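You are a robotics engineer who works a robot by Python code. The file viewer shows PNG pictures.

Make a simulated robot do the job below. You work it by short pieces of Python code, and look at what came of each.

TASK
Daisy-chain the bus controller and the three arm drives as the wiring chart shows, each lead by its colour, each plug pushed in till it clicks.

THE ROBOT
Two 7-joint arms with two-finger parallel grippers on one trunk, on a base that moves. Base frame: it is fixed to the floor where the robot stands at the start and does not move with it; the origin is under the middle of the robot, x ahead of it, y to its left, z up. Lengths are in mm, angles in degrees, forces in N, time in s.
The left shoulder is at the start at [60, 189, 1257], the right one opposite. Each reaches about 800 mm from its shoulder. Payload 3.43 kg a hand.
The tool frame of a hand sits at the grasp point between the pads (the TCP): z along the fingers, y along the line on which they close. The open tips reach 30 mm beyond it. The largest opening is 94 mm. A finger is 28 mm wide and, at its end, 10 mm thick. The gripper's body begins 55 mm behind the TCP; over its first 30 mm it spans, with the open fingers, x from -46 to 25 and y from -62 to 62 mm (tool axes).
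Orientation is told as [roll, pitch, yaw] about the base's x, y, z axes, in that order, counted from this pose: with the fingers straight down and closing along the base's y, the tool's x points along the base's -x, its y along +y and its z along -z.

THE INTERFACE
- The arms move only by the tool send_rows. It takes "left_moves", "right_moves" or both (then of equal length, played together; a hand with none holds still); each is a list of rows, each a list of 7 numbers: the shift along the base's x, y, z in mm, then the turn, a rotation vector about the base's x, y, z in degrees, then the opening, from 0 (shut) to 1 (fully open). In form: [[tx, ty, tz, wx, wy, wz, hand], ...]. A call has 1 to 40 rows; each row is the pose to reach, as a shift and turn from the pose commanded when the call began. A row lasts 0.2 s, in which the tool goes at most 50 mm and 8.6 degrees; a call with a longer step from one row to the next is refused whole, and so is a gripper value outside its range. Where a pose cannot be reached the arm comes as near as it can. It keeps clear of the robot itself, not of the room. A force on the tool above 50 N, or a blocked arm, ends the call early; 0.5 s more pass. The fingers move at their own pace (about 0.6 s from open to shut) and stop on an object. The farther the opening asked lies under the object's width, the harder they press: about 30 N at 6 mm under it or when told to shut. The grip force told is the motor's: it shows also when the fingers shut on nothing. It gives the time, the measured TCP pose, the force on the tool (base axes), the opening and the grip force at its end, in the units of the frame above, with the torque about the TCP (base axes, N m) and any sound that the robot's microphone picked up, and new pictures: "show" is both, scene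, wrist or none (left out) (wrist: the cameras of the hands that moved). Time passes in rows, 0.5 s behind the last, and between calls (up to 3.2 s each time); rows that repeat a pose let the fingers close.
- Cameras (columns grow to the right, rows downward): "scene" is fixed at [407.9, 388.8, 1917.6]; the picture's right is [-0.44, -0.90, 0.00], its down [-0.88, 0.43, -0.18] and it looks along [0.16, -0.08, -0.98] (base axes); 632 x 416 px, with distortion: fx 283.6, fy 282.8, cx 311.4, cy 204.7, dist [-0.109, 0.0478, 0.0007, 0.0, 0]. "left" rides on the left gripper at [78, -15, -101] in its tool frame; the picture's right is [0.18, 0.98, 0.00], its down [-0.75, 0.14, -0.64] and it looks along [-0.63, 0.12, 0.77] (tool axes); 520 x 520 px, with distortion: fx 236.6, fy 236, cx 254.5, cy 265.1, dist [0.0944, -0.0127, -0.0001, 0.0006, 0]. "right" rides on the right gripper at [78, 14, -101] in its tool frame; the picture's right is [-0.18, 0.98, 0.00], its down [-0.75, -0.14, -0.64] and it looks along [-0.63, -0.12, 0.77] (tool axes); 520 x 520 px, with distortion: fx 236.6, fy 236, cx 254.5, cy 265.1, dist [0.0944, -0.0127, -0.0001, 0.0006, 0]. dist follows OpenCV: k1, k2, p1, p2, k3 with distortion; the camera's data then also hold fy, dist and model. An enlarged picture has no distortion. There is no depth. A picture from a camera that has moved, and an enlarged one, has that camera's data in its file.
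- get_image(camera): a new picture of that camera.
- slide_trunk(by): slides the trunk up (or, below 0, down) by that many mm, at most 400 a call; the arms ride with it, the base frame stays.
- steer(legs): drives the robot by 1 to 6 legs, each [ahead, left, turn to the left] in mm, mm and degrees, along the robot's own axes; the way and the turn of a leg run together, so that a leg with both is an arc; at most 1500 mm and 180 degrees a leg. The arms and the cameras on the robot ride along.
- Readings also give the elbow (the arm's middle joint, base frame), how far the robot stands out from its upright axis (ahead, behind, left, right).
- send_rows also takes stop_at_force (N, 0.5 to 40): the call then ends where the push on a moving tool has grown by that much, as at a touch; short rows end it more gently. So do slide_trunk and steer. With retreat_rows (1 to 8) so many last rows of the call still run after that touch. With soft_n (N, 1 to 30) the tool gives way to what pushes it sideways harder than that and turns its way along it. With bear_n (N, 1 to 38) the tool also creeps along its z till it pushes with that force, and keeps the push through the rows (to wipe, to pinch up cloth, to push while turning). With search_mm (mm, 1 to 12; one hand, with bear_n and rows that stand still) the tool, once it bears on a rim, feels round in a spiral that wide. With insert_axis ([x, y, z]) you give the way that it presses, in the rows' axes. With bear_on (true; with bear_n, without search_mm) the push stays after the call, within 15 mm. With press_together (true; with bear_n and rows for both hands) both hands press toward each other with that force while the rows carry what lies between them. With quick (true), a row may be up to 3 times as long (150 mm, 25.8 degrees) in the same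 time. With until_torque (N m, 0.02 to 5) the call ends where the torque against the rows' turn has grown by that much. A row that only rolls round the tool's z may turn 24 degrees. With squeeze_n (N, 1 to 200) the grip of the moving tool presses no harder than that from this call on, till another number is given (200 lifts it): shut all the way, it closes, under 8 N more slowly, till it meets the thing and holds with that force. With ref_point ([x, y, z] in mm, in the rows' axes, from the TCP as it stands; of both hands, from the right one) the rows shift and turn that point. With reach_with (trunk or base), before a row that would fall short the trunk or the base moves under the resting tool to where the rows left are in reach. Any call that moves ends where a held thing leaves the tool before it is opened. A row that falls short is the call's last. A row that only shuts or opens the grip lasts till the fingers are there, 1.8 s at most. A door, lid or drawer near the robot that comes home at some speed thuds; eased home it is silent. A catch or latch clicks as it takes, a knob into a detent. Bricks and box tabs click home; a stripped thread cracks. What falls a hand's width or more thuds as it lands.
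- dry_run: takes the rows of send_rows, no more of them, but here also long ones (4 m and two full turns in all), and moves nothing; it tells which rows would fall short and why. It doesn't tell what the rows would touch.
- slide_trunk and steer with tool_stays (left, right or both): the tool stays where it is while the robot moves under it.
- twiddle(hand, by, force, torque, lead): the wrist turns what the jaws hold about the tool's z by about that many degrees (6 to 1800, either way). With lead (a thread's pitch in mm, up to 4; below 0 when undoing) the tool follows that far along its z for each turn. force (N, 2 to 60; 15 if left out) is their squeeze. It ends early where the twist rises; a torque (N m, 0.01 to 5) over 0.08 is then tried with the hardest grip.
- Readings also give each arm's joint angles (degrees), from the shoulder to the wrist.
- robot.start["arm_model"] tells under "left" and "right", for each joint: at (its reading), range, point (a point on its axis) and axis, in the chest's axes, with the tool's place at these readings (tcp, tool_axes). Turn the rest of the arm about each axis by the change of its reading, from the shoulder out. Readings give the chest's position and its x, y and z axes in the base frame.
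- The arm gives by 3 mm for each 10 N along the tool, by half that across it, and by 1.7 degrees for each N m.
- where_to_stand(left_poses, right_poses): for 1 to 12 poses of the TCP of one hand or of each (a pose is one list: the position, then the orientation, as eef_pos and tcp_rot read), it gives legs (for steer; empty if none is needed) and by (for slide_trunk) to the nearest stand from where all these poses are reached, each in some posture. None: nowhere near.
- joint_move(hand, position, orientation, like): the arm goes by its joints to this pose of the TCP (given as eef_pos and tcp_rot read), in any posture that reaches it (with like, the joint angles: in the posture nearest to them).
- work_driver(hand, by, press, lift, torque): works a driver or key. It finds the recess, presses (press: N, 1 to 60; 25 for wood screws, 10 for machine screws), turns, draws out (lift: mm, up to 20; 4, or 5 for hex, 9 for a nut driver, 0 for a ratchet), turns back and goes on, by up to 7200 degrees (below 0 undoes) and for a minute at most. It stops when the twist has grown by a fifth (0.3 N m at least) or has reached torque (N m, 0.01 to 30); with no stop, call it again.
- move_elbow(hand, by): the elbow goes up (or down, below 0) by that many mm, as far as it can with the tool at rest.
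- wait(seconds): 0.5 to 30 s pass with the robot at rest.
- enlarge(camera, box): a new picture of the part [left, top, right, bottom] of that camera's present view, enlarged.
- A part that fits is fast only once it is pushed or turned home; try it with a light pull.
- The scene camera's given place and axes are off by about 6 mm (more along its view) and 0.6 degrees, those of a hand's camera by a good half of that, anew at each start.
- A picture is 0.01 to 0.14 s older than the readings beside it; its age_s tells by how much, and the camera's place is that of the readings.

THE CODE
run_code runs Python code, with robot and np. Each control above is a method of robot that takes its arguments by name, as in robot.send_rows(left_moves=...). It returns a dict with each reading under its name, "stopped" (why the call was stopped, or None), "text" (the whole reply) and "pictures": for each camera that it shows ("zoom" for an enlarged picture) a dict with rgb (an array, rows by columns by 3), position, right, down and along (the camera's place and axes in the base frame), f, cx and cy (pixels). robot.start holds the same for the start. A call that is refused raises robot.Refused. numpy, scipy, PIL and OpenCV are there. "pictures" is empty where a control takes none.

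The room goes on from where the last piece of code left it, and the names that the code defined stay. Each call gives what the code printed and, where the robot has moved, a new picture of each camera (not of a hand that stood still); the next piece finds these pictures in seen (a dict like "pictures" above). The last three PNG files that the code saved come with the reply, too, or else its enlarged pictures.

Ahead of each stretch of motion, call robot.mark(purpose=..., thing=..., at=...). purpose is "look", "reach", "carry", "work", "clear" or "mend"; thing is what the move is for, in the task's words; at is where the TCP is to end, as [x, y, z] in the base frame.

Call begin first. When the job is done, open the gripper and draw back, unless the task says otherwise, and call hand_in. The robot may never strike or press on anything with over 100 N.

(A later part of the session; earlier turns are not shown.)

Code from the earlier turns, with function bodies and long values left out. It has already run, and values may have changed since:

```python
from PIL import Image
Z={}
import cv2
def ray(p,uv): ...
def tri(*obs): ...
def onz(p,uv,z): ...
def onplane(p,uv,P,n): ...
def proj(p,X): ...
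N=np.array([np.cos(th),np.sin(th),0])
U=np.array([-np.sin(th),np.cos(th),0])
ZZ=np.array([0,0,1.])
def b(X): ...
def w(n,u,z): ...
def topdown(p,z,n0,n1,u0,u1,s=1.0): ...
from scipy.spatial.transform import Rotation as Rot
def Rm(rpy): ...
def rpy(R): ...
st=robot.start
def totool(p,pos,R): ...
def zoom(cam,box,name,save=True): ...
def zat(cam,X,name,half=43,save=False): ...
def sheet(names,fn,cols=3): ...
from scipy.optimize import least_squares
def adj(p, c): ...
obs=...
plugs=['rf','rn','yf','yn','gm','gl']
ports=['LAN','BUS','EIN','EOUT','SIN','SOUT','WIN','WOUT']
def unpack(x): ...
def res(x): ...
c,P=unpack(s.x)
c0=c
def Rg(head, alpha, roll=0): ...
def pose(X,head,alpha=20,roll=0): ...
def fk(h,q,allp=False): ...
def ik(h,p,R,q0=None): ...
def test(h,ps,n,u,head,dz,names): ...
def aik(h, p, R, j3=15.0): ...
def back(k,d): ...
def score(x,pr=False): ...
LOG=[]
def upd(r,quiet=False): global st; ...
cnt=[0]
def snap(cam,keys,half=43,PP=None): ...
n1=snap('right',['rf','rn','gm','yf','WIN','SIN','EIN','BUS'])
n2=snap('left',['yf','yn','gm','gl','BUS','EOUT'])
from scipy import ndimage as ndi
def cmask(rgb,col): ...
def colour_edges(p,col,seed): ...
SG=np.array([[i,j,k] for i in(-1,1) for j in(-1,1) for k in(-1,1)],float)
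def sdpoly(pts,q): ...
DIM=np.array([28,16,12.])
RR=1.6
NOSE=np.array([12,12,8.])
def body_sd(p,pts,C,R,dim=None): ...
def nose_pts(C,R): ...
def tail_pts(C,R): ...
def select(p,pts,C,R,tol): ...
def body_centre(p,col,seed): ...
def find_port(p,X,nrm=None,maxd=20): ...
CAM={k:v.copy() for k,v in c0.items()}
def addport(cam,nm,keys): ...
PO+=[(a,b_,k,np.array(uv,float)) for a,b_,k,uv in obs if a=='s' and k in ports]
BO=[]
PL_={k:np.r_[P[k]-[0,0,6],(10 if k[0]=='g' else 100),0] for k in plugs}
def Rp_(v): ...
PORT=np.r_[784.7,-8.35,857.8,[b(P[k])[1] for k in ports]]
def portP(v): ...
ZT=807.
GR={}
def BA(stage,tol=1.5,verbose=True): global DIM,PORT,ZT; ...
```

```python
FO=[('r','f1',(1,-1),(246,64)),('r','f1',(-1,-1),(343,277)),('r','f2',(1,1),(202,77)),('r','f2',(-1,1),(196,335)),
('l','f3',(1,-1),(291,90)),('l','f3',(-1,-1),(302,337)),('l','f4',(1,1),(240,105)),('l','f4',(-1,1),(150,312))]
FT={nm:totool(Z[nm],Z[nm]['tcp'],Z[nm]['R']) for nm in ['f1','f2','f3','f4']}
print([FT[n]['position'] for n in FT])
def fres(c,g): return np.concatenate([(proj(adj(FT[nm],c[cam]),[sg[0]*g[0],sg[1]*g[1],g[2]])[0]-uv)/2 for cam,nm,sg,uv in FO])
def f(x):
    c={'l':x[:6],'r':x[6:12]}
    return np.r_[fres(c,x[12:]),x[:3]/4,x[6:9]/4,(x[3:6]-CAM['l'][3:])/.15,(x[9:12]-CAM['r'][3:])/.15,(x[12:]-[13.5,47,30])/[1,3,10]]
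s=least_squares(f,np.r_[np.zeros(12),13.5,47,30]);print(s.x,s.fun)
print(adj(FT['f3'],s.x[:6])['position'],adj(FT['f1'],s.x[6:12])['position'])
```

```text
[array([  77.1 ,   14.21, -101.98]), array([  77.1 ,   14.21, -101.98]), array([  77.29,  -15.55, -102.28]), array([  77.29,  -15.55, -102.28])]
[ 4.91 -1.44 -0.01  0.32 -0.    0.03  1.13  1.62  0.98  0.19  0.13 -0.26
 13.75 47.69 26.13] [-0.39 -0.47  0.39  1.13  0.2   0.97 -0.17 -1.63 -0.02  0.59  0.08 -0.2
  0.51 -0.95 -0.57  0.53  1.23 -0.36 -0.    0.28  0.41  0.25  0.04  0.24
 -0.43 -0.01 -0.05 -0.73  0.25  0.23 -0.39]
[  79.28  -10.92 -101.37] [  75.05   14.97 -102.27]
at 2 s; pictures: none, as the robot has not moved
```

```python
CAM['l'],CAM['r']=s.x[:6].copy(),s.x[6:12].copy();FG=s.x[12:].copy()
def BA(stage=1,tol=1.5,verbose=True):
    global PORT,DIM,ZT,FG
    ks=sorted({o['k'] for o in BO});gs=sorted({Z[o['nm']]['grp'] for o in BO if o['cam']!='s'}|{Z[o[1]]['grp'] for o in PO if o[0]!='s'})
    x0=np.r_[CAM['s'],CAM['l'],CAM['r'],PORT,DIM,ZT,np.concatenate([PL_[k] for k in ks]),np.concatenate([GR.get(g,np.zeros(6)) for g in gs]),FG]
    def un(x):
        c={'s':x[:6],'l':x[6:12],'r':x[12:18]};i=33+5*len(ks)
        return c,x[18:29],x[29:32],x[32],{k:x[33+5*j:38+5*j] for j,k in enumerate(ks)},{g:x[i+6*j:i+6*j+6] for j,g in enumerate(gs)}
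    cache={}
    def f(x,parts=False):
        c,pv,dim,zt,pl,gr=un(x);PP=portP(pv);r=[]
        for j,(cam,nm,k,uv) in enumerate(PO):
            cc=c[cam]+gr.get(Z[nm]['grp'],0);key=('p',j,cc.tobytes(),PP[k].tobytes())
            if key not in cache:cache[key]=(proj(adj(Z[nm],cc),PP[k])[0]-uv)/0.7
            r.append(cache[key])
        for j,o in enumerate(BO):
            cc=c[o['cam']]+gr.get(Z[o['nm']]['grp'],0);v=pl[o['k']];key=('b',j,cc.tobytes(),v.tobytes(),dim.tobytes())
            if key not in cache:
                p=adj(Z[o['nm']],cc);cache[key]=body_sd(p,o['sel'],v[:3],Rp_(v),dim)/2.5
            r.append(cache[key])
        if parts:return r
        r+=[c['s']/[5,5,8,.5,.5,.5],c['l']/[3,3,4,.3,.3,.3],c['r']/[3,3,4,.3,.3,.3],(dim-[28,16,12])/2,fres(c,x[-3:]),(x[-3:]-[13.5,47.3,29])/[1,.7,2.5]]
        for k,v in pl.items(): r.append([(v[2]-zt-dim[2]/2)/0.3,(v[3]-PL_[k][3])/20,v[4]/1])
        for g,v in gr.items(): r.append(v/[.3,.3,.3,.07,.07,.07])
        return np.concatenate(r)
    s=least_squares(f,x0,loss='soft_l1',max_nfev=40);FG=s.x[-3:]
    c,PORT,DIM,ZT,pl,gr=un(s.x);CAM.update(c);PL_.update(pl);GR.update(gr);P.update(portP(PORT));P.update({k:v[:3] for k,v in pl.items()})
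    if verbose:
        sg=np.sqrt(np.diag(np.linalg.pinv(s.jac.T@s.jac)))
        print('cam',c,'\nsig',sg[6:18],'FG',FG);print('port',PORT,sg[18:22],'dim',DIM,'ZT',ZT,sg[32])
        for k,v in pl.items():print(k,b(v[:3]),v[3:])
        print('rms',[round(float(np.sqrt(np.mean(a**2))),1) for a in f(s.x,True)]);print({g:gr[g] for g in gs[-4:]})
BA()
from scipy.interpolate import PchipInterpolator
def cur(h): return np.array(st[h+'_eef_pos'],float),Rm(st[h+'_tcp_rot'])
OP={'left':1.,'right':1.}
def dense(h,wps):
    p0,Rc=cur(h)
    A=np.array([np.r_[np.zeros(6),OP[h]]]+[np.r_[np.array(p)-p0,Rot.from_matrix(R@Rc.T).as_rotvec(degrees=True),o] for p,R,o in wps])
    d=np.maximum(np.linalg.norm(np.diff(A[:,:3],axis=0),axis=1),5*np.linalg.norm(np.diff(A[:,3:6],axis=0),axis=1))+1e-3
    t=np.r_[0,np.cumsum(d**0.7)];return PchipInterpolator(t,A)(np.linspace(0,t[-1],600))
def cost(D,v,wv): return np.r_[0,np.cumsum(np.maximum(np.linalg.norm(np.diff(D[:,:3],axis=0),axis=1)/v,np.linalg.norm(np.diff(D[:,3:6],axis=0),axis=1)/wv)+1e-9)]
def mkrows(plan,v=40,wv=8):
    Ds={h:dense(h,wps) for h,wps in plan.items()};cs={h:cost(D,v,wv) for h,D in Ds.items()};T=max(c_[-1] for c_ in cs.values())
    n=2
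    while True:
        i=np.arange(n);sp=np.minimum(1,np.minimum((i+1)/2.5,(n-i-0.3)/3))
        if sp.sum()>=T:break
        n+=1
    fr=np.cumsum(sp)/sp.sum();out={}
    for h,D in Ds.items():
        r=np.stack([np.interp(fr*cs[h][-1],cs[h],D[:,j]) for j in range(7)],1);r[:,6]=np.clip(r[:,6],0,1);out[h+'_moves']=r.round(3).tolist()
    return out
def brief(r,hs):
    other=[o for o in('left','right') if o not in hs]
    print('\n'.join(l for l in r['text'].split('\n') if not any(l.startswith(o+'_') for o in other) and not l.startswith(('trunk travel','stands out','chest axes','robot x'))))
    for h in hs:print(h,'bench',b(r[h+'_eef_pos']))
def send(rows,**kw):
    r=upd(robot.send_rows(**rows,**kw),True)
    for k,v in rows.items():OP[k.split('_')[0]]=v[-1][6]
    brief(r,[k.split('_')[0] for k in rows]);return r
def go(plan,v=40,wv=8,**kw): return send(mkrows(plan,v,wv),**kw)
def dry(plan,v=40,wv=8):
    rows=mkrows(plan,v,wv);print('rows',len(list(rows.values())[0]),robot.dry_run(**rows)['text'])
AL=15.
def grasp(k):
    v=PL_[k];R=Rg(v[3],AL);Rz=Rot.from_euler('z',v[3],degrees=True).as_matrix()
    tip=np.r_[v[:2],ZT+4.8]+Rz@[-3.3,0,0];return tip-R@[0,0,FG[2]],R
def mark(purpose,thing,at): robot.mark(purpose=purpose,thing=thing,at=[round(float(x),1) for x in at])
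g,R=grasp('rf');mark('reach','red lead, plug for SHOULDER IN',g)
r=upd(robot.slide_trunk(by=-160),True);brief(r,['left','right'])
plan={'right':[(g+[0,0,35],R,0.38)]};dry(plan)
```

```text
cam {'s': array([-5.26,  1.46, -5.51,  0.5 , -0.05, -0.72]), 'l': array([ 4.8 , -2.66,  1.52,  0.21,  0.04, -0.03]), 'r': array([ 0.9 ,  0.65,  2.68,  0.19,  0.21, -0.28])} 
sig [0.28 1.41 2.1  0.12 0.09 0.08 0.25 1.4  2.1  0.13 0.08 0.08] FG [13.69 47.49 27.49]
port [ 790.42  -16.21  850.71  475.84  411.85  219.85  167.96  -10.08  -61.87
 -239.63 -291.72] [1.77 1.69 2.58 0.78] dim [27.12 15.83 11.83] ZT 801.8003837791318 2.598449128703902
gl [667.31 559.72 807.69] [11.91  0.04]
gm [668.4  319.81 807.84] [9.68 0.08]
rf [731.32  27.45 807.58] [101.45  -0.03]
rn [491.43  21.22 807.82] [101.65   0.02]
yf [731.15 471.82 807.7 ] [101.07  -0.14]
yn [489.37 469.19 807.66] [95.54  0.  ]
rms [0.1, 0.3, 0.1, 0.2, 0.2, 0.2, 0.3, 0.6, 0.3, 0.3, 0.2, 0.3, 0.1, 0.2, 0.1, 0.1, 0.9, 0.7, 0.7, 0.8, 1.9, 0.4, 0.5, 1.1, 0.2, 0.2, 0.1, 0.1, 0.1, 0.2, 0.2, 0.1, 0.2, 0.1, 0.1, 0.3, 0.1, 0.4, 0.1, 0.2, 0.2, 0.2, 0.3, 0.2]
{-2: array([ 0.03, -0.1 , -0.12,  0.03,  0.04, -0.02]), -1: array([-0.03,  0.04,  0.28,  0.03,  0.03,  0.03]), 1: array([-0.1 , -0.03,  0.2 , -0.  , -0.04,  0.01]), 2: array([ 0.07,  0.09, -0.46, -0.04, -0.02, -0.04])}
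clock: 4.8
left_eef_pos: [452.6, 545.0, 1005.5]
left_tcp_rot: [-0.2, 0.1, 11.8]
left_wrist_force: [0.0, 0.4, 0.1]
left_torque: [0.01, 0.03, 0.02]
left_gripper_width: 93.9
left_finger_force: 0.1
left_joint angles: [34.9, 4.8, 15.0, 119.5, 0.0, 40.8, -34.9]
left_elbow: [311.3, 396.0, 1392.2]
right_eef_pos: [565.6, 208.5, 1017.4]
right_tcp_rot: [-0.1, 0.1, 11.7]
right_wrist_force: [-0.4, 0.2, 0.3]
right_torque: [-0.02, -0.01, -0.01]
right_gripper_width: 94.0
right_finger_force: 0.0
right_joint angles: [-34.3, 11.8, 12.3, 109.2, 0.0, 46.8, 34.3]
right_elbow: [413.1, 46.0, 1385.9]
chest position: [225.8, 128.8, 1096.8]
left bench [ 540.36  458.13 1005.5 ]
right bench [ 593.21  107.12 1017.4 ]
rows 14 every row is in reach
at 5 s; pictures: scene, right, left
```

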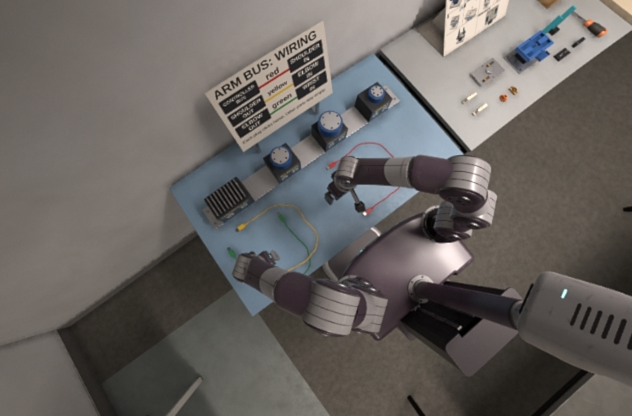

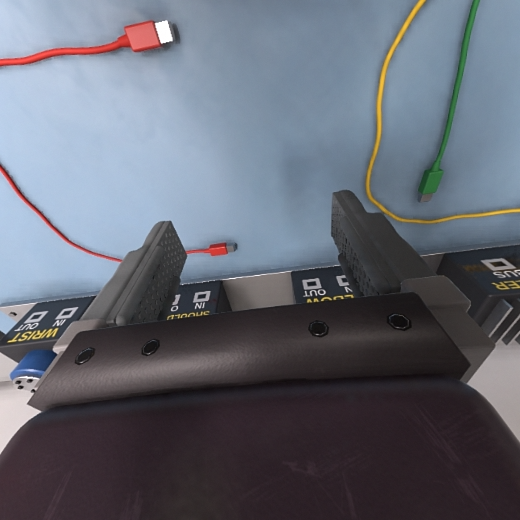

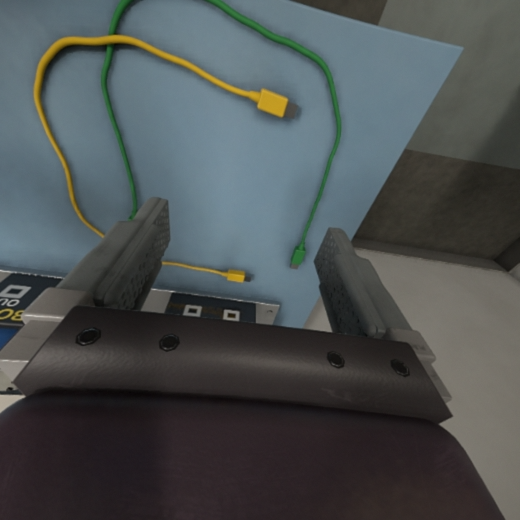

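```python
def addplug(nm,tol=2.0,k=None):
    k=k or nm.split('_')[1];cam=nm[0];p=adj(Z[nm],CAM[cam]);v=PL_[k].copy()
    ce=body_centre(p,k[0],proj(p,v[:3])[0]);pts=colour_edges(p,k[0],ce)[0]
    v[:3]=onz(p,ce,v[2])
    for t in [3,tol,1.0,0.6]:
        sel=select(p,pts,v[:3],Rp_(v),t)
        def f(x): return np.r_[body_sd(p,sel,x[:3],Rp_(np.r_[x,0])),(x[2]-PL_[k][2])/1]
        s=least_squares(f,v[:4],loss='soft_l1');v[:4]=s.x
    print(nm,'single view',b(v[:3]),v[3:4],'was',b(PL_[k][:3]),'rms',np.sqrt(np.mean(s.fun**2)).round(2))
    BO.append(dict(cam=cam,nm=nm,k=k,ce=ce,pts=pts,sel=sel));return v
n3=snap('right',['rf','rn','gm','SIN','EOUT','WIN','BUS']);n4=snap('left',['yf','yn','gl','BUS','EOUT'])
for nm in n3[:3]+n4[:3]:addplug(nm)
addport('r',n3[3],['SIN']);addport('r',n3[4],['EOUT']);addport('r',n3[5],['WIN','WOUT']);addport('r',n3[6],['BUS']);addport('l',n4[3],['BUS']);addport('l',n4[4],['EOUT'])
BA()
g,R=grasp('rf');mark('reach','red lead, plug for SHOULDER IN',g)
go({'right':[(g+[0,0,110]-30*N,Rg(85,13),0.42),(g+[0,0,30],R,0.38)]});
```

```text
['r3_rf', 'r3_rn', 'r3_gm', 'r3_SIN', 'r3_EOUT', 'r3_WIN', 'r3_BUS']
['l4_yf', 'l4_yn', 'l4_gl', 'l4_BUS', 'l4_EOUT']
r3_rf single view [730.    26.53 808.37] [101.47] was [731.32  27.45 807.58] rms 0.27
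r3_rn single view [491.5   20.55 809.27] [101.59] was [491.43  21.22 807.82] rms 0.62
r3_gm single view [666.93 316.48 809.42] [9.57] was [668.4  319.81 807.84] rms 0.37
l4_yf single view [728.23 472.91 809.99] [101.15] was [731.15 471.82 807.7 ] rms 0.41
l4_yn single view [489.65 470.15 808.91] [95.58] was [489.37 469.19 807.66] rms 0.32
l4_gl single view [667.21 560.69 807.11] [11.98] was [667.31 559.72 807.69] rms 0.42
r3_SIN SIN (array([243.66, 262.97]), array([25.9 , 22.52], dtype=float32))
r3_EOUT EOUT (array([248.31, 265.08]), array([26.16, 22.54], dtype=float32))
r3_WIN WIN (array([230.12, 257.3 ]), array([25.6 , 22.56], dtype=float32))
r3_WIN WOUT (array([ 64.37, 276.38]), array([25.48, 22.41], dtype=float32))
r3_BUS BUS (array([396.62, 267.03]), array([26.63, 22.54], dtype=float32))
l4_BUS BUS (array([243.16, 275.88]), array([27.02, 22.15], dtype=float32))
l4_EOUT EOUT (array([102.05, 270.38]), array([25.69, 22.39], dtype=float32))
cam {'s': array([-5.44,  1.48, -7.76,  0.55, -0.07, -0.69]), 'l': array([ 4.87, -2.88,  1.47,  0.11,  0.02, -0.01]), 'r': array([ 1.02,  0.46,  2.73,  0.1 ,  0.17, -0.25])} 
sig [0.24 1.44 2.09 0.12 0.08 0.07 0.21 1.42 2.1  0.12 0.07 0.08] FG [13.69 47.46 27.41]
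port [ 792.19  -15.92  849.15  476.4   412.21  219.53  167.38  -11.28  -63.32
 -241.9  -294.1 ] [1.36 1.56 2.46 0.58] dim [27.25 15.94 11.98] ZT 799.899970235255 2.4622343692333737
gl [668.93 560.71 805.85] [11.9  -0.05]
gm [669.86 319.85 805.91] [9.65 0.09]
rf [732.89  26.43 805.79] [101.42  -0.02]
rn [492.06  20.5  806.11] [101.59  -0.01]
yf [732.95 472.43 805.87] [101.01  -0.06]
yn [490.22 469.92 805.86] [95.5  0.1]
rms [0.2, 0.4, 0.1, 0.2, 0.1, 0.3, 0.2, 0.8, 0.3, 0.3, 0.1, 0.3, 0.1, 0.1, 0.2, 0.2, 0.9, 0.7, 0.7, 0.8, 2.0, 0.5, 0.5, 1.3, 0.1, 0.3, 0.1, 0.3, 0.3, 1.1, 0.3, 0.2, 0.2, 0.1, 0.1, 0.1, 0.2, 0.2, 0.1, 0.2, 0.1, 0.1, 0.2, 0.1, 0.4, 0.2, 0.3, 0.1, 0.2, 0.3, 0.3, 0.1, 0.3, 0.2, 0.2, 0.2, 0.2]
{1: array([-0.4 , -0.  ,  0.46, -0.01, -0.04, -0.  ]), 2: array([ 0.19,  0.09, -0.1 , -0.05,  0.02, -0.03]), 3: array([ 0.72,  0.12,  0.01, -0.05,  0.05,  0.04]), 4: array([-0.2 , -0.03, -0.36, -0.02, -0.07,  0.02])}
clock: 8.7
right_eef_pos: [717.6, 140.4, 864.1]
right_tcp_rot: [-0.1, -15.1, 101.4]
right_wrist_force: [0.3, -0.5, -0.8]
right_torque: [-0.01, 0.01, 0.0]
right_gripper_width: 35.9
right_finger_force: 0.0
right_joint angles: [-6.4, 37.1, 23.5, 86.9, 27.7, 33.8, -106.6]
right_elbow: [560.4, 34.3, 1271.2]
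right joints allow a turn about the tool's z of: [280.0, -70.0]
chest position: [226.3, 129.0, 1097.0]
right bench [731.08  13.66 864.1 ]
at 9 s; pictures: scene, right, 107_zoom.png, 108_zoom.png, 109_zoom.png
```

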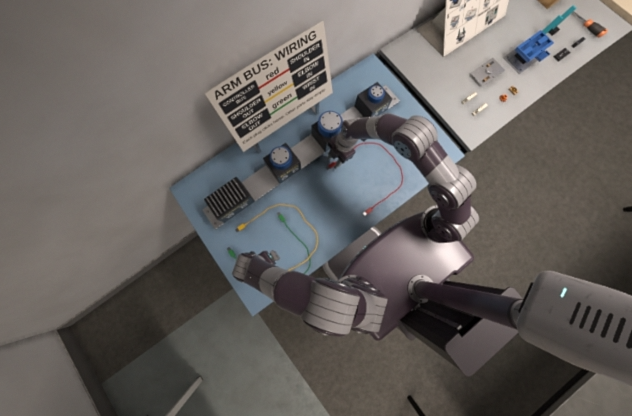

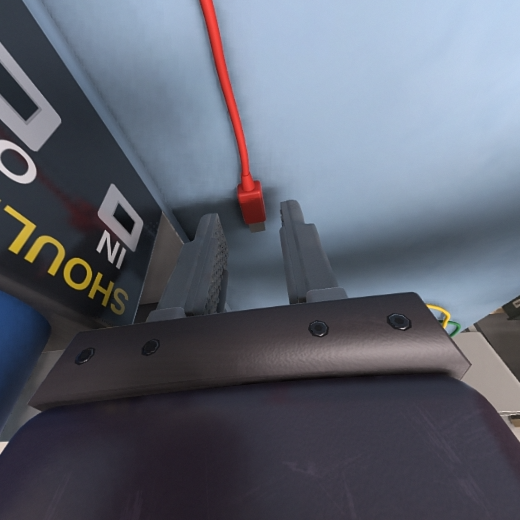

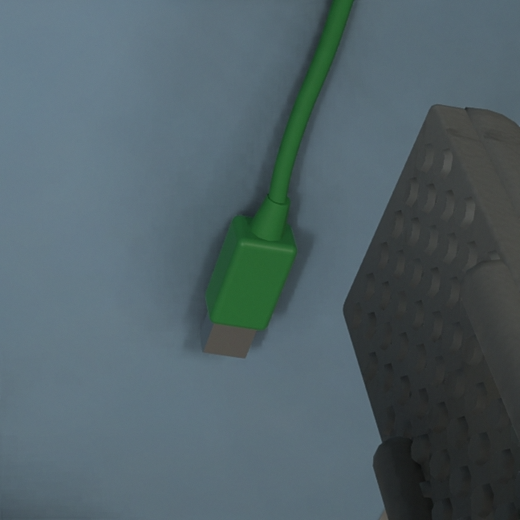

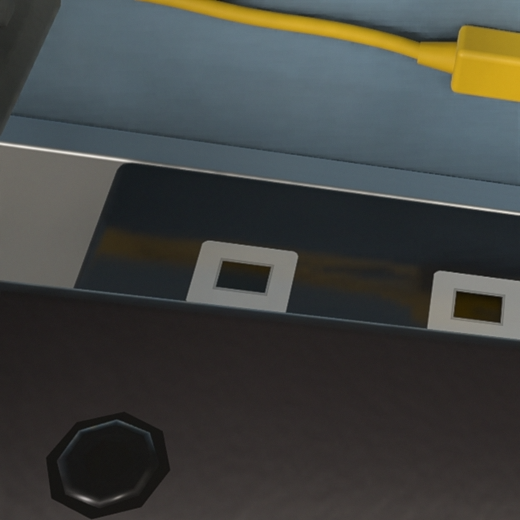

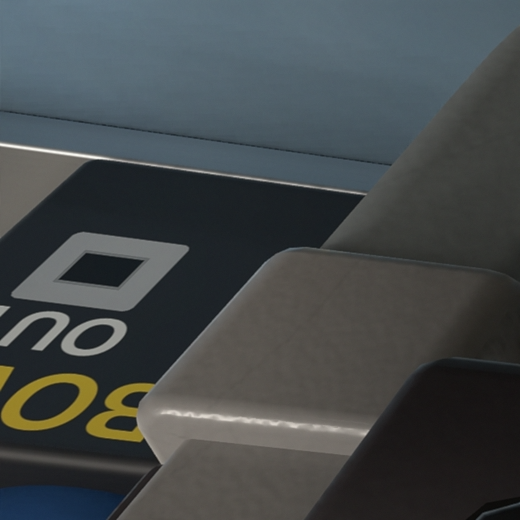

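```python
PO[:]=[o for o in PO if o[1]!='l4_BUS']
n5=snap('right',['rf','SIN'],half=50)
addplug(n5[0]);addport('r',n5[1],['SIN']);BA()
def draw(p,C,R,im=None,col=(0,255,255)):
    im=p['rgb'].copy() if im is None else im
    for pts in [C+(SG*DIM/2)@R.T,nose_pts(C,R)]:
        q=proj(p,pts)
        for i in range(8):
            for j in range(i):
                if np.sum(SG[i]!=SG[j])==1:cv2.line(im,tuple((q[i]*16).astype(int).tolist()),tuple((q[j]*16).astype(int).tolist()),col,1,cv2.LINE_AA,4)
    return im
def A_(nm): return adj(Z[nm],CAM[nm[0]]+GR.get(Z[nm]['grp'],0))
sheet([draw(A_(n5[0]),PL_['rf'][:3],Rp_(PL_['rf'])),n5[1],draw(A_('r3_rn'),PL_['rn'][:3],Rp_(PL_['rn'])),draw(A_('r3_rf'),PL_['rf'][:3],Rp_(PL_['rf']))],'v1.png',2)
g,R=grasp('rf');print(b(g),rpy(R))
```

```text
['r5_rf', 'r5_SIN']
r5_rf single view [731.24  29.   802.02] [100.85] was [732.89  26.43 805.79] rms 1.51
r5_SIN SIN (array([247.22, 250.64]), array([27.44, 23.25], dtype=float32))
cam {'s': array([-5.21,  1.47, -6.92,  0.5 , -0.03, -0.62]), 'l': array([ 4.99, -3.53,  1.25,  0.15, -0.03,  0.05]), 'r': array([ 1.1 ,  0.01,  2.31,  0.19,  0.12, -0.19])} 
sig [0.25 1.2  1.3  0.11 0.08 0.07 0.21 1.16 1.29 0.09 0.07 0.07] FG [13.81 47.93 28.89]
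port [ 790.39  -14.38  848.91  475.8   411.62  219.12  167.02  -11.43  -63.45
 -241.79 -293.93] [0.52 1.44 1.6  0.52] dim [27.25 15.85 12.11] ZT 799.6733612278723 1.5871879995963418
gl [668.01 560.21 805.67] [11.79 -0.03]
gm [668.61 319.55 805.84] [9.55 0.17]
rf [731.29  26.17 805.29] [100.6    0.56]
rn [490.5   20.65 806.17] [101.55  -0.04]
yf [731.86 471.93 805.64] [100.92  -0.03]
yn [489.31 469.77 805.76] [95.42  0.1 ]
rms [0.1, 0.4, 0.1, 0.2, 0.1, 0.2, 0.1, 0.7, 0.4, 0.4, 0.1, 0.2, 0.2, 0.1, 0.2, 0.3, 0.9, 0.8, 0.6, 0.8, 1.9, 0.5, 0.5, 1.2, 0.1, 0.3, 0.1, 0.4, 0.2, 0.2, 0.2, 0.2, 0.2, 0.1, 0.1, 0.1, 0.2, 0.2, 0.1, 0.2, 0.2, 0.1, 0.2, 0.1, 0.4, 0.2, 0.2, 0.1, 0.2, 0.3, 0.3, 0.1, 0.3, 0.2, 0.2, 0.2, 0.1, 0.7]
{2: array([ 0.15,  0.06, -0.02, -0.05,  0.01, -0.03]), 3: array([ 0.58, -0.04, -0.07, -0.02,  0.03,  0.03]), 4: array([-0.17, -0.06, -0.33, -0.01, -0.09,  0.02]), 5: array([-0.29,  0.25, -0.02, -0.05, -0.03,  0.01])}
[731.4   15.39 832.38] [  0.  -15.  100.6]
at 9 s; pictures: v1.png
```

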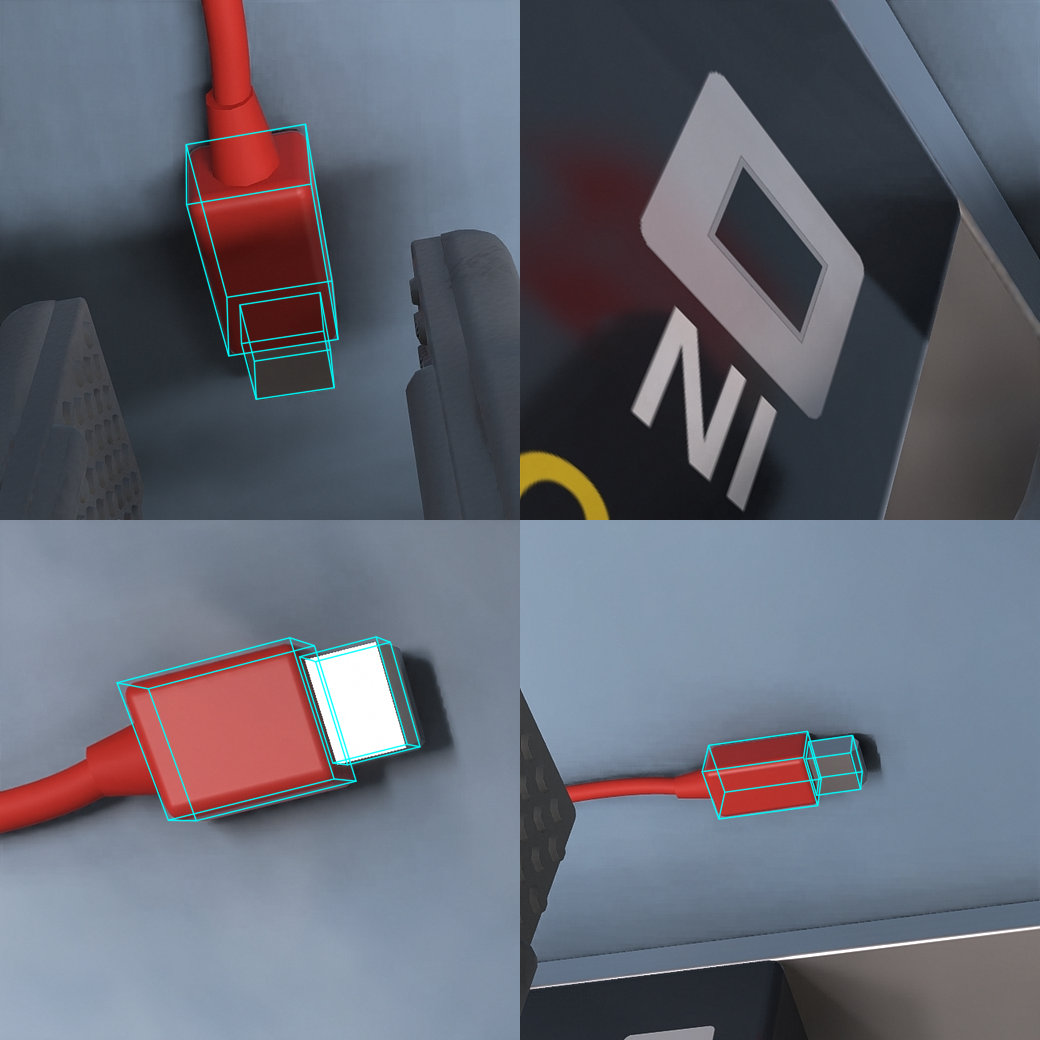

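```python
def colour_edges(p,col,seed):
    a=cv2.GaussianBlur(p['rgb'].astype(np.float32),(0,0),0.8);r,g,bb=a[...,0],a[...,1],a[...,2]
    f={'r':r-g,'y':(r+g)/2-bb,'g':g-(r+bb)/2}[col];ch=f/(a.sum(2)+15)
    m0=(ch>{'r':0.25,'y':0.2,'g':0.17}[col]).astype(np.uint8);m0=cv2.morphologyEx(m0,cv2.MORPH_OPEN,np.ones((3,3)))
    inner=cv2.erode(m0,np.ones((5,5)));outer=1-cv2.dilate(m0,np.ones((7,7)))
    ii=ndi.distance_transform_edt(1-inner,return_distances=False,return_indices=True);io=ndi.distance_transform_edt(1-outer,return_distances=False,return_indices=True)
    fg=f[ii[0],ii[1]];bg=f[io[0],io[1]];t=(f-bg)/np.maximum(fg-bg,10);t[inner>0]=1;t[outer>0]=0
    cs,_=cv2.findContours((cv2.resize(t,None,fx=2,fy=2)>0.47).astype(np.uint8),cv2.RETR_EXTERNAL,cv2.CHAIN_APPROX_NONE)
    pts=(np.concatenate([c_[:,0] for c_ in cs if len(c_)>40]).astype(float)+0.5)/2-0.5
    ok=(pts[:,0]>2)&(pts[:,1]>2)&(pts[:,0]<f.shape[1]-3)&(pts[:,1]<f.shape[0]-3)
    return pts[ok],m0
BO.pop();addplug('r5_rf');BA(verbose=False);print(b(PL_['rf'][:3]),PL_['rf'][3:],ZT,FG,PORT)
g,R=grasp('rf');print(b(g),rpy(R))
r=go({'right':[(g,R,0.38)]},v=10,stop_at_force=6)
if not r['stopped']:
    send({'right_moves':[[0,0,0,0,0,0,0]]})
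n6=snap('right',['rf'],half=50);sheet([draw(A_(n6[0]),PL_['rf'][:3],Rp_(PL_['rf'])),n6[0]],'v2.png')
```

```text
r5_rf single view [731.24  27.64 802.61] [100.56] was [731.29  26.17 805.29] rms 1.47
[731.33  26.28 805.37] [100.54   0.36] 799.7885962999275 [13.8  47.91 28.63] [ 790.41  -14.36  849.    475.92  411.74  219.21  167.12  -11.33  -63.35
 -241.64 -293.76]
[731.43  15.57 832.25] [  0.   -15.   100.54]
clock: 11.0
right_eef_pos: [718.7, 140.9, 832.9]
right_tcp_rot: [0.2, -15.1, 101.0]
right_wrist_force: [-0.8, -0.4, -0.4]
right_torque: [0.0, 0.01, -0.04]
right_gripper_width: 35.9
right_finger_force: 0.0
right_joint angles: [-6.5, 41.1, 25.0, 84.2, 29.8, 31.2, -108.5]
right_elbow: [575.1, 34.5, 1248.4]
right joints allow a turn about the tool's z of: [280.0, -70.0]
chest position: [226.4, 129.0, 1096.9]
stopped in row 6 (right hand): the force on the tool changed by as much as was asked; the commanded pose now lies on the row's line, as far along as the tool got
right bench [732.25  13.96 832.9 ]
['r6_rf']
at 11 s; pictures: scene, right, v2.png
```

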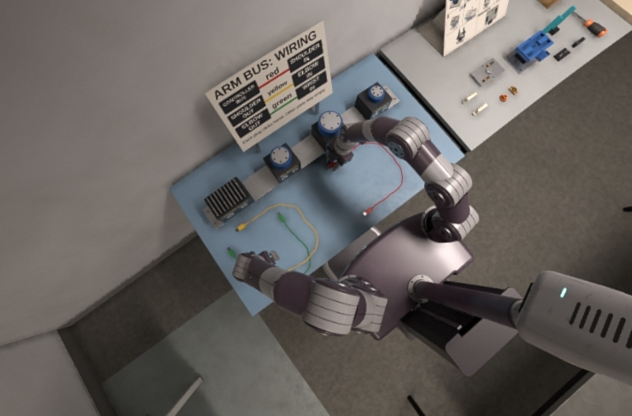

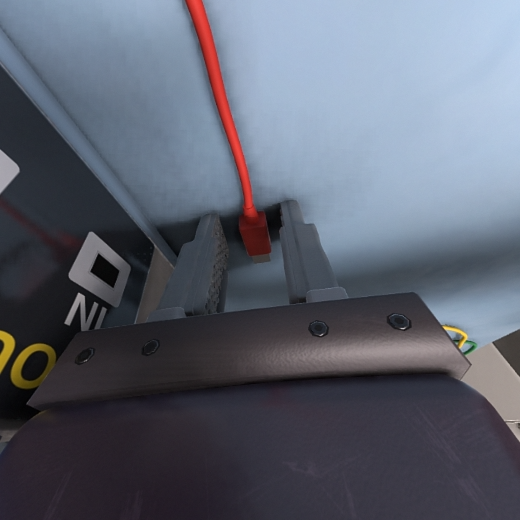

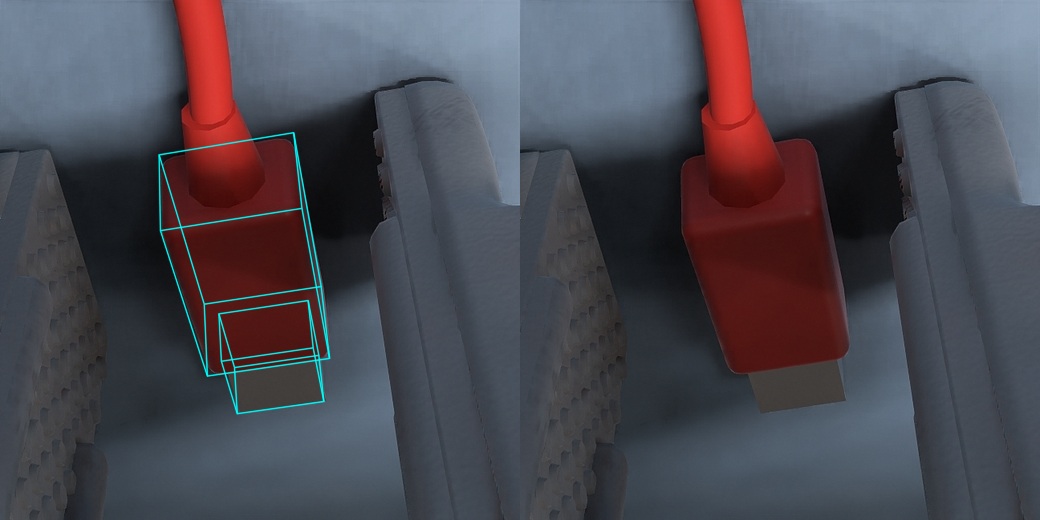

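```python
d=0.8*U-0.7*N+0.8*ZZ
r=send({'right_moves':[[*d,0,0,0,0.38],[*d,0,0,0,0]]})
HB=10.82;NB=np.array([np.cos(np.radians(HB)),np.sin(np.radians(HB)),0]);UB=np.cross(ZZ,NB);RI=Rg(HB,AL)
p,R=cur('right');inh=R.T@(PL_['rf'][:3]-p);inh[1]=0;print('in hand',inh)
def pre(port,inh,gap): return P[port]-NB*(gap+25.6)-RI@inh
if 12<r['right_gripper_width']<18:
    t=pre('SIN',inh,8);mark('carry','red lead, plug for SHOULDER IN',t)
    go({'right':[(p+[0,0,28]-6*N,Rg(88,AL),0),(t-28*NB+3*UB,Rg(20,AL),0),(t,RI,0)]},v=25)
    P['h']=cur('right')[0]+cur('right')[1]@inh+16*NB
    n7=snap('right',['h'],half=55);Image.fromarray(Z[n7[0]]['rgb']).save('v3.png')
```

```text
clock: 11.7
right_eef_pos: [717.5, 143.4, 833.5]
right_tcp_rot: [0.2, -15.0, 100.8]
right_wrist_force: [0.7, 0.3, 0.5]
right_torque: [0.04, 0.0, -0.02]
right_gripper_width: 15.0
right_finger_force: 29.4
right_joint angles: [-6.7, 41.0, 25.0, 84.3, 29.8, 31.2, -108.3]
right_elbow: [572.3, 38.2, 1252.0]
right joints allow a turn about the tool's z of: [280.0, -70.0]
chest position: [226.5, 129.1, 1097.0]
right bench [731.5   16.63 833.5 ]
in hand [-2.04  0.   29.67]
clock: 14.9
right_eef_pos: [739.6, 117.2, 876.2]
right_tcp_rot: [-0.3, -14.5, 10.9]
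right_wrist_force: [0.2, 0.7, -0.9]
right_torque: [0.01, -0.02, 0.01]
right_gripper_width: 15.0
right_finger_force: 30.0
right_joint angles: [-10.9, 39.1, 9.2, 104.6, -14.1, 13.2, 25.1]
right_elbow: [542.0, 51.2, 1300.8]
right joints allow a turn about the tool's z of: [150.0, -200.0]
chest position: [226.4, 129.1, 1097.0]
right bench [748.72 -13.01 876.2 ]
['r7_h']
at 15 s; pictures: scene, right, v3.png
```

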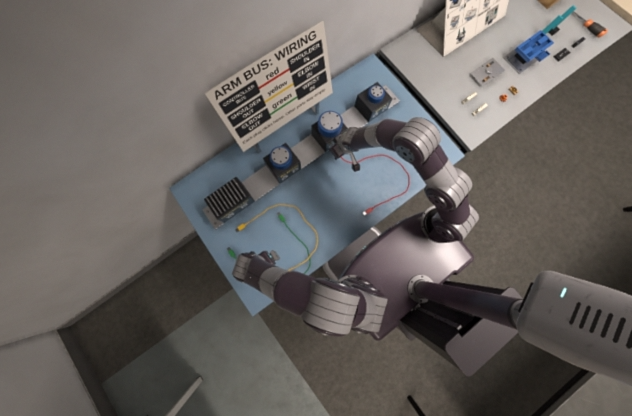

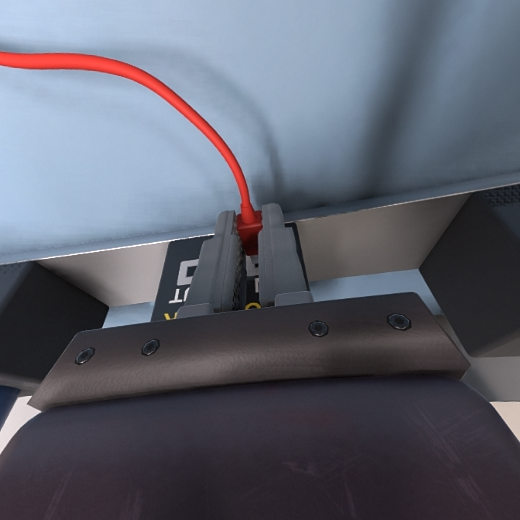

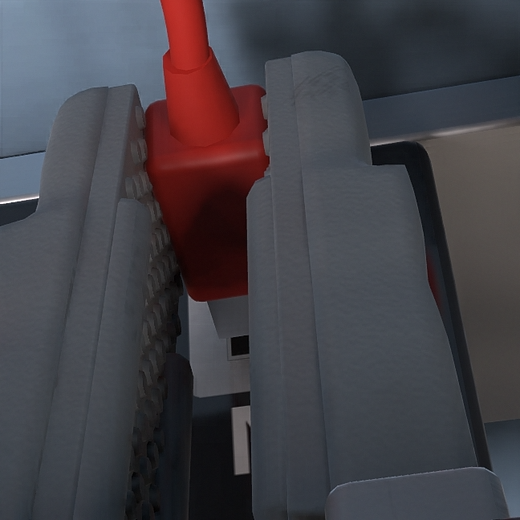

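```python
def drawport(p,X,im,col=(255,255,0)):
    for a,c_ in [(13,11),(6.6,4.6)]:
        q=proj(p,[X+i*a*UB+j*c_*ZZ for i,j in[(-1,-1),(1,-1),(1,1),(-1,1)]])
        cv2.polylines(im,[(q*16).astype(np.int32)],True,col,1,cv2.LINE_AA,4)
    return im
def up2(p,k=2,gam=0.65):
    q=dict(p);q['rgb']=(255*(cv2.resize(p['rgb'],None,fx=k,fy=k,interpolation=cv2.INTER_CUBIC)/255.)**gam).astype(np.uint8)
    q['f']=p['f']*k;q['cx']=(p['cx']+.5)*k-.5;q['cy']=(p['cy']+.5)*k-.5;return q
RIN=Rg(0,AL).T
def check(h,port,inh,nm=None,pitch=0):
    p,R=cur(h)
    if nm is None:
        P['h']=p+R@inh+14*NB;nm=snap(h,['h'],half=46)[0]
    q=up2(A_(nm));C=p+R@inh;Rq=R@RIN@Rot.from_euler('y',pitch,degrees=True).as_matrix()
    im=drawport(q,P[port],draw(q,C,Rq));cnt[0]+=1
    sheet([im[:,200:840],q['rgb'][:,200:840]],f'chk{cnt[0]}.png')
    e=C+Rq@[25.6,0,0]-P[port];print('nose tip - port (n,u,z)',np.array([e@NB,e@UB,e[2]]),'axis',Rot.from_matrix(Rq).as_euler('xyz',degrees=True))
    return q
q=check('right','SIN',inh)
```

```text
['r8_h']
nose tip - port (n,u,z) [-6.88 -1.22 -1.24] axis [-0.29  0.5  10.82]
at 15 s; pictures: chk9.png
```

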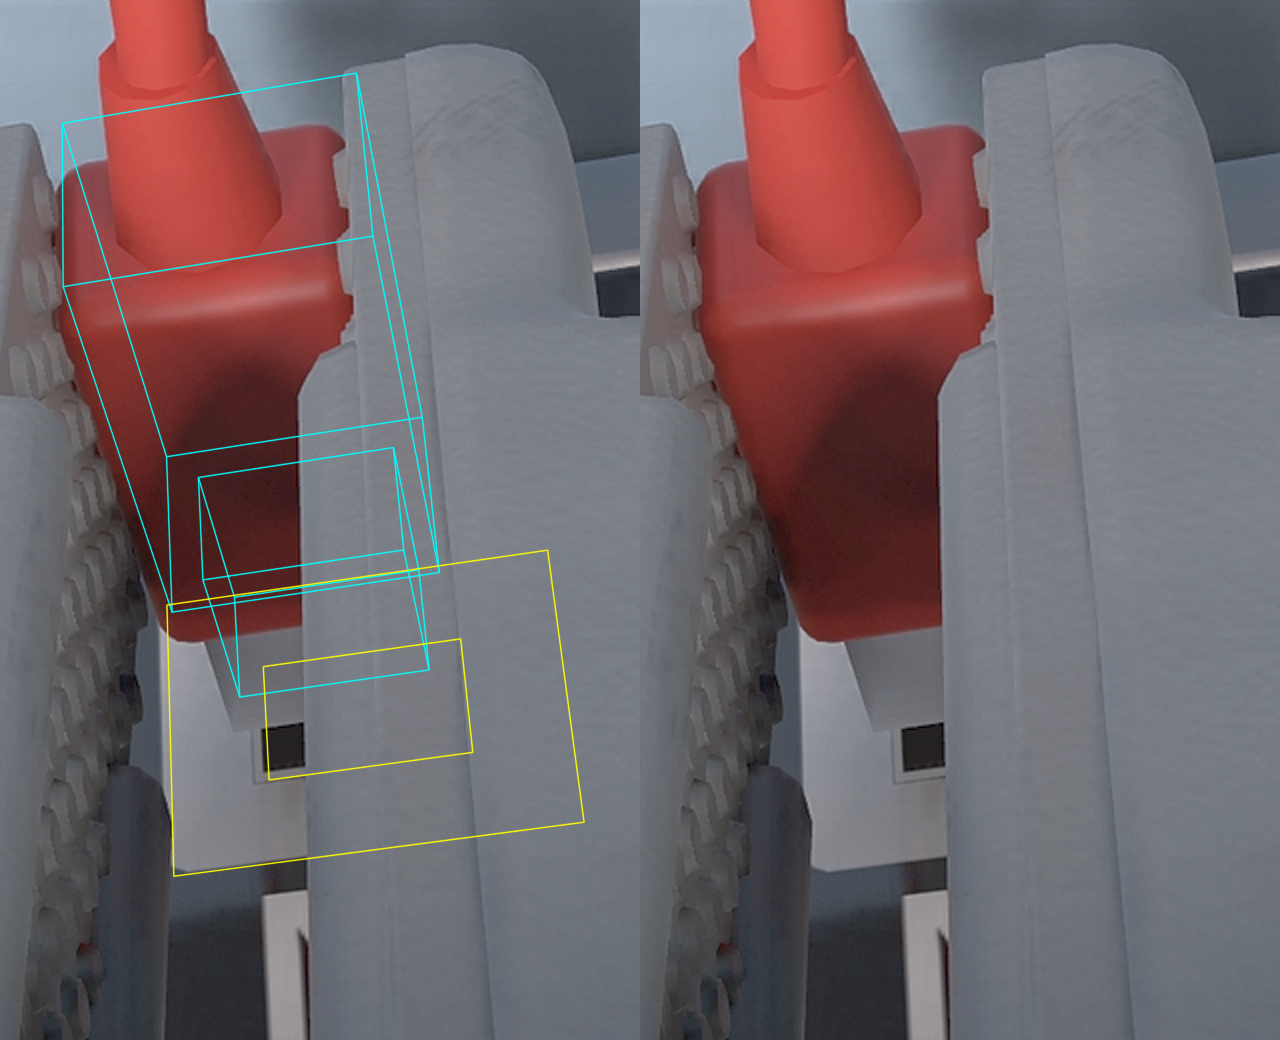

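```python
nm=snap('scene',['h'],half=22)[0]
p,R=cur('right');qs=up2(A_(nm));im=drawport(qs,P['SIN'],draw(qs,p+R@inh,R@RIN))
sheet([im[150:650,350:900],qs['rgb'][150:650,350:900]],'v4.png')
q6=up2(A_('r6_rf'));q6t=totool(q6,Z['r6_rf']['tcp'],Z['r6_rf']['R']);qt=totool(q,p,R)
for a,b_ in [((2*241.5,2*413),(233,731)),((2*183,2*121),(101,88)),((2*233,2*113),(216,65)),((2*218,2*373),(190,641))]:
    print(ray(q6t,a)[1]*150,ray(qt,b_)[1]*150)
```

```text
['s10_h']
[-93.35 -17.6  116.09] [-91.38 -29.72 115.18]
[-63.31 -19.05 134.64] [-60.9  -30.91 133.55]
[-63.65 -13.12 135.19] [-61.24 -24.7  134.68]
[-89.07 -19.71 119.07] [-86.96 -31.31 118.14]
at 15 s; pictures: v4.png
```

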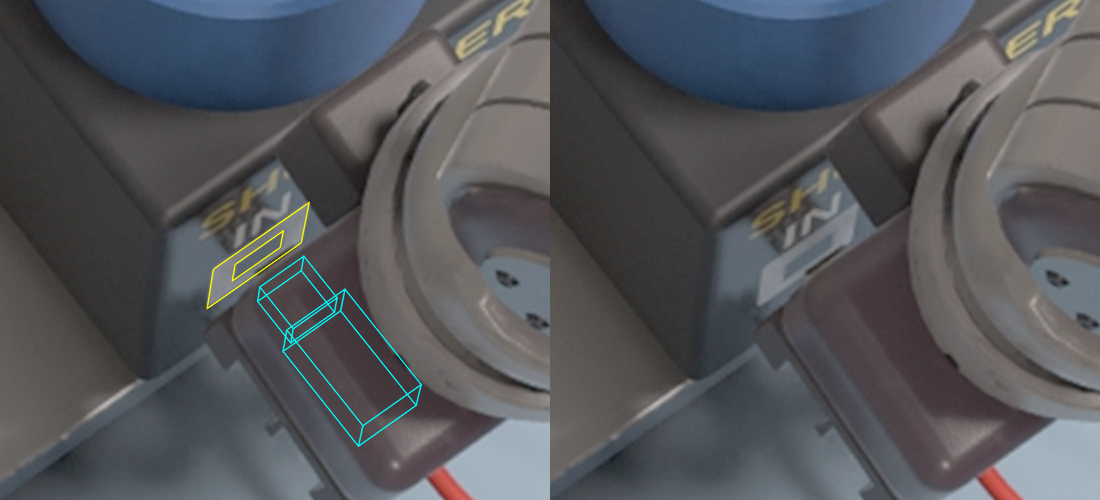

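```python
for a,b_ in [((2*241.5,2*413),(433,731)),((2*183,2*121),(301,88)),((2*233,2*113),(416,65)),((2*218,2*373),(390,641))]:
    print(ray(q6t,a)[1]*150,ray(qt,b_)[1]*150)
inh6=Z['r6_rf']['R'].T@(PL_['rf'][:3]-Z['r6_rf']['tcp']);print(inh6,inh)
print(q6t['position'],qt['position'],q6t['along'],qt['along'])
for l in LOG[-4:]:print(l['right_eef_pos'],l['right_joint angles'],b(np.array(l['chest position'])+np.array(l['chest axes']).T@fk('right',l['right_joint angles'])[0]),b(l['right_eef_pos']))
```

```text
[-93.35 -17.6  116.09] [-93.73 -18.82 115.59]
[-63.31 -19.05 134.64] [-63.28 -20.45 134.45]
[-63.65 -13.12 135.19] [-63.44 -14.13 135.19]
[-89.07 -19.71 119.07] [-89.4  -20.47 118.7 ]
[-4.73  0.6  29.79] [-2.04  0.   29.67]
[ 75.11  14.91 -98.59] [ 75.76  14.43 -98.64] [-0.63 -0.12  0.77] [-0.63 -0.12  0.77]
[717.6, 140.4, 864.1] [-6.4, 37.1, 23.5, 86.9, 27.7, 33.8, -106.6] [729.84  13.35 864.13] [731.08  13.66 864.1 ]
[718.7, 140.9, 832.9] [-6.5, 41.1, 25.0, 84.2, 29.8, 31.2, -108.5] [732.2   14.25 833.61] [732.25  13.96 832.9 ]
[717.5, 143.4, 833.5] [-6.7, 41.0, 25.0, 84.3, 29.8, 31.2, -108.3] [731.61  15.73 834.13] [731.5   16.63 833.5 ]
[739.6, 117.2, 876.2] [-10.9, 39.1, 9.2, 104.6, -14.1, 13.2, 25.1] [747.9  -13.74 876.7 ] [748.72 -13.01 876.2 ]
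at 15 s; pictures: none, as the robot has not moved
```

```python
inh=np.array([-4.9,0,29.7])
def err(h,port,inh):
    p,R=cur(h);e=p+R@inh+R@RIN@[25.6,0,0]-P[port];return np.array([e@NB,e@UB,e[2]])
q=check('right','SIN',inh,'r8_h')
e=err('right','SIN',inh)
lat=-e[1]*UB-e[2]*ZZ
mark('work','red lead, plug into SHOULDER IN',cur('right')[0]+lat+(12-e[0])*NB)
ds=np.linspace(0,12-e[0],6)[1:];ds[0]=1.0
r=send({'right_moves':[[*(lat+x*NB),0,0,0,0] for x in ds]},stop_at_force=8)
q=check('right','SIN',inh)
```

```text
nose tip - port (n,u,z) [-4.1  -1.22 -0.55] axis [-0.29  0.5  10.82]
clock: 16.7
right_eef_pos: [752.1, 121.5, 876.4]
right_tcp_rot: [-0.1, -14.2, 10.6]
right_wrist_force: [-0.9, 0.7, -0.7]
right_torque: [-0.01, 0.04, 0.01]
right_gripper_width: 15.0
right_finger_force: 30.1
right_joint angles: [-10.7, 41.1, 8.0, 101.8, -11.4, 15.4, 22.5]
right_elbow: [548.9, 47.4, 1295.8]
right joints allow a turn about the tool's z of: [150.0, -190.0]
chest position: [226.2, 129.3, 1097.0]
stopped in row 5 (right hand): the force on the tool changed by as much as was asked; the commanded pose now lies on the row's line, as far along as the tool got
right bench [761.77 -10.95 876.4 ]
['r12_h']
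nose tip - port (n,u,z) [ 8.84  0.59 -0.55] axis [-0.1   0.8  10.57]
at 17 s; pictures: scene, right, chk11.png, chk13.png
```

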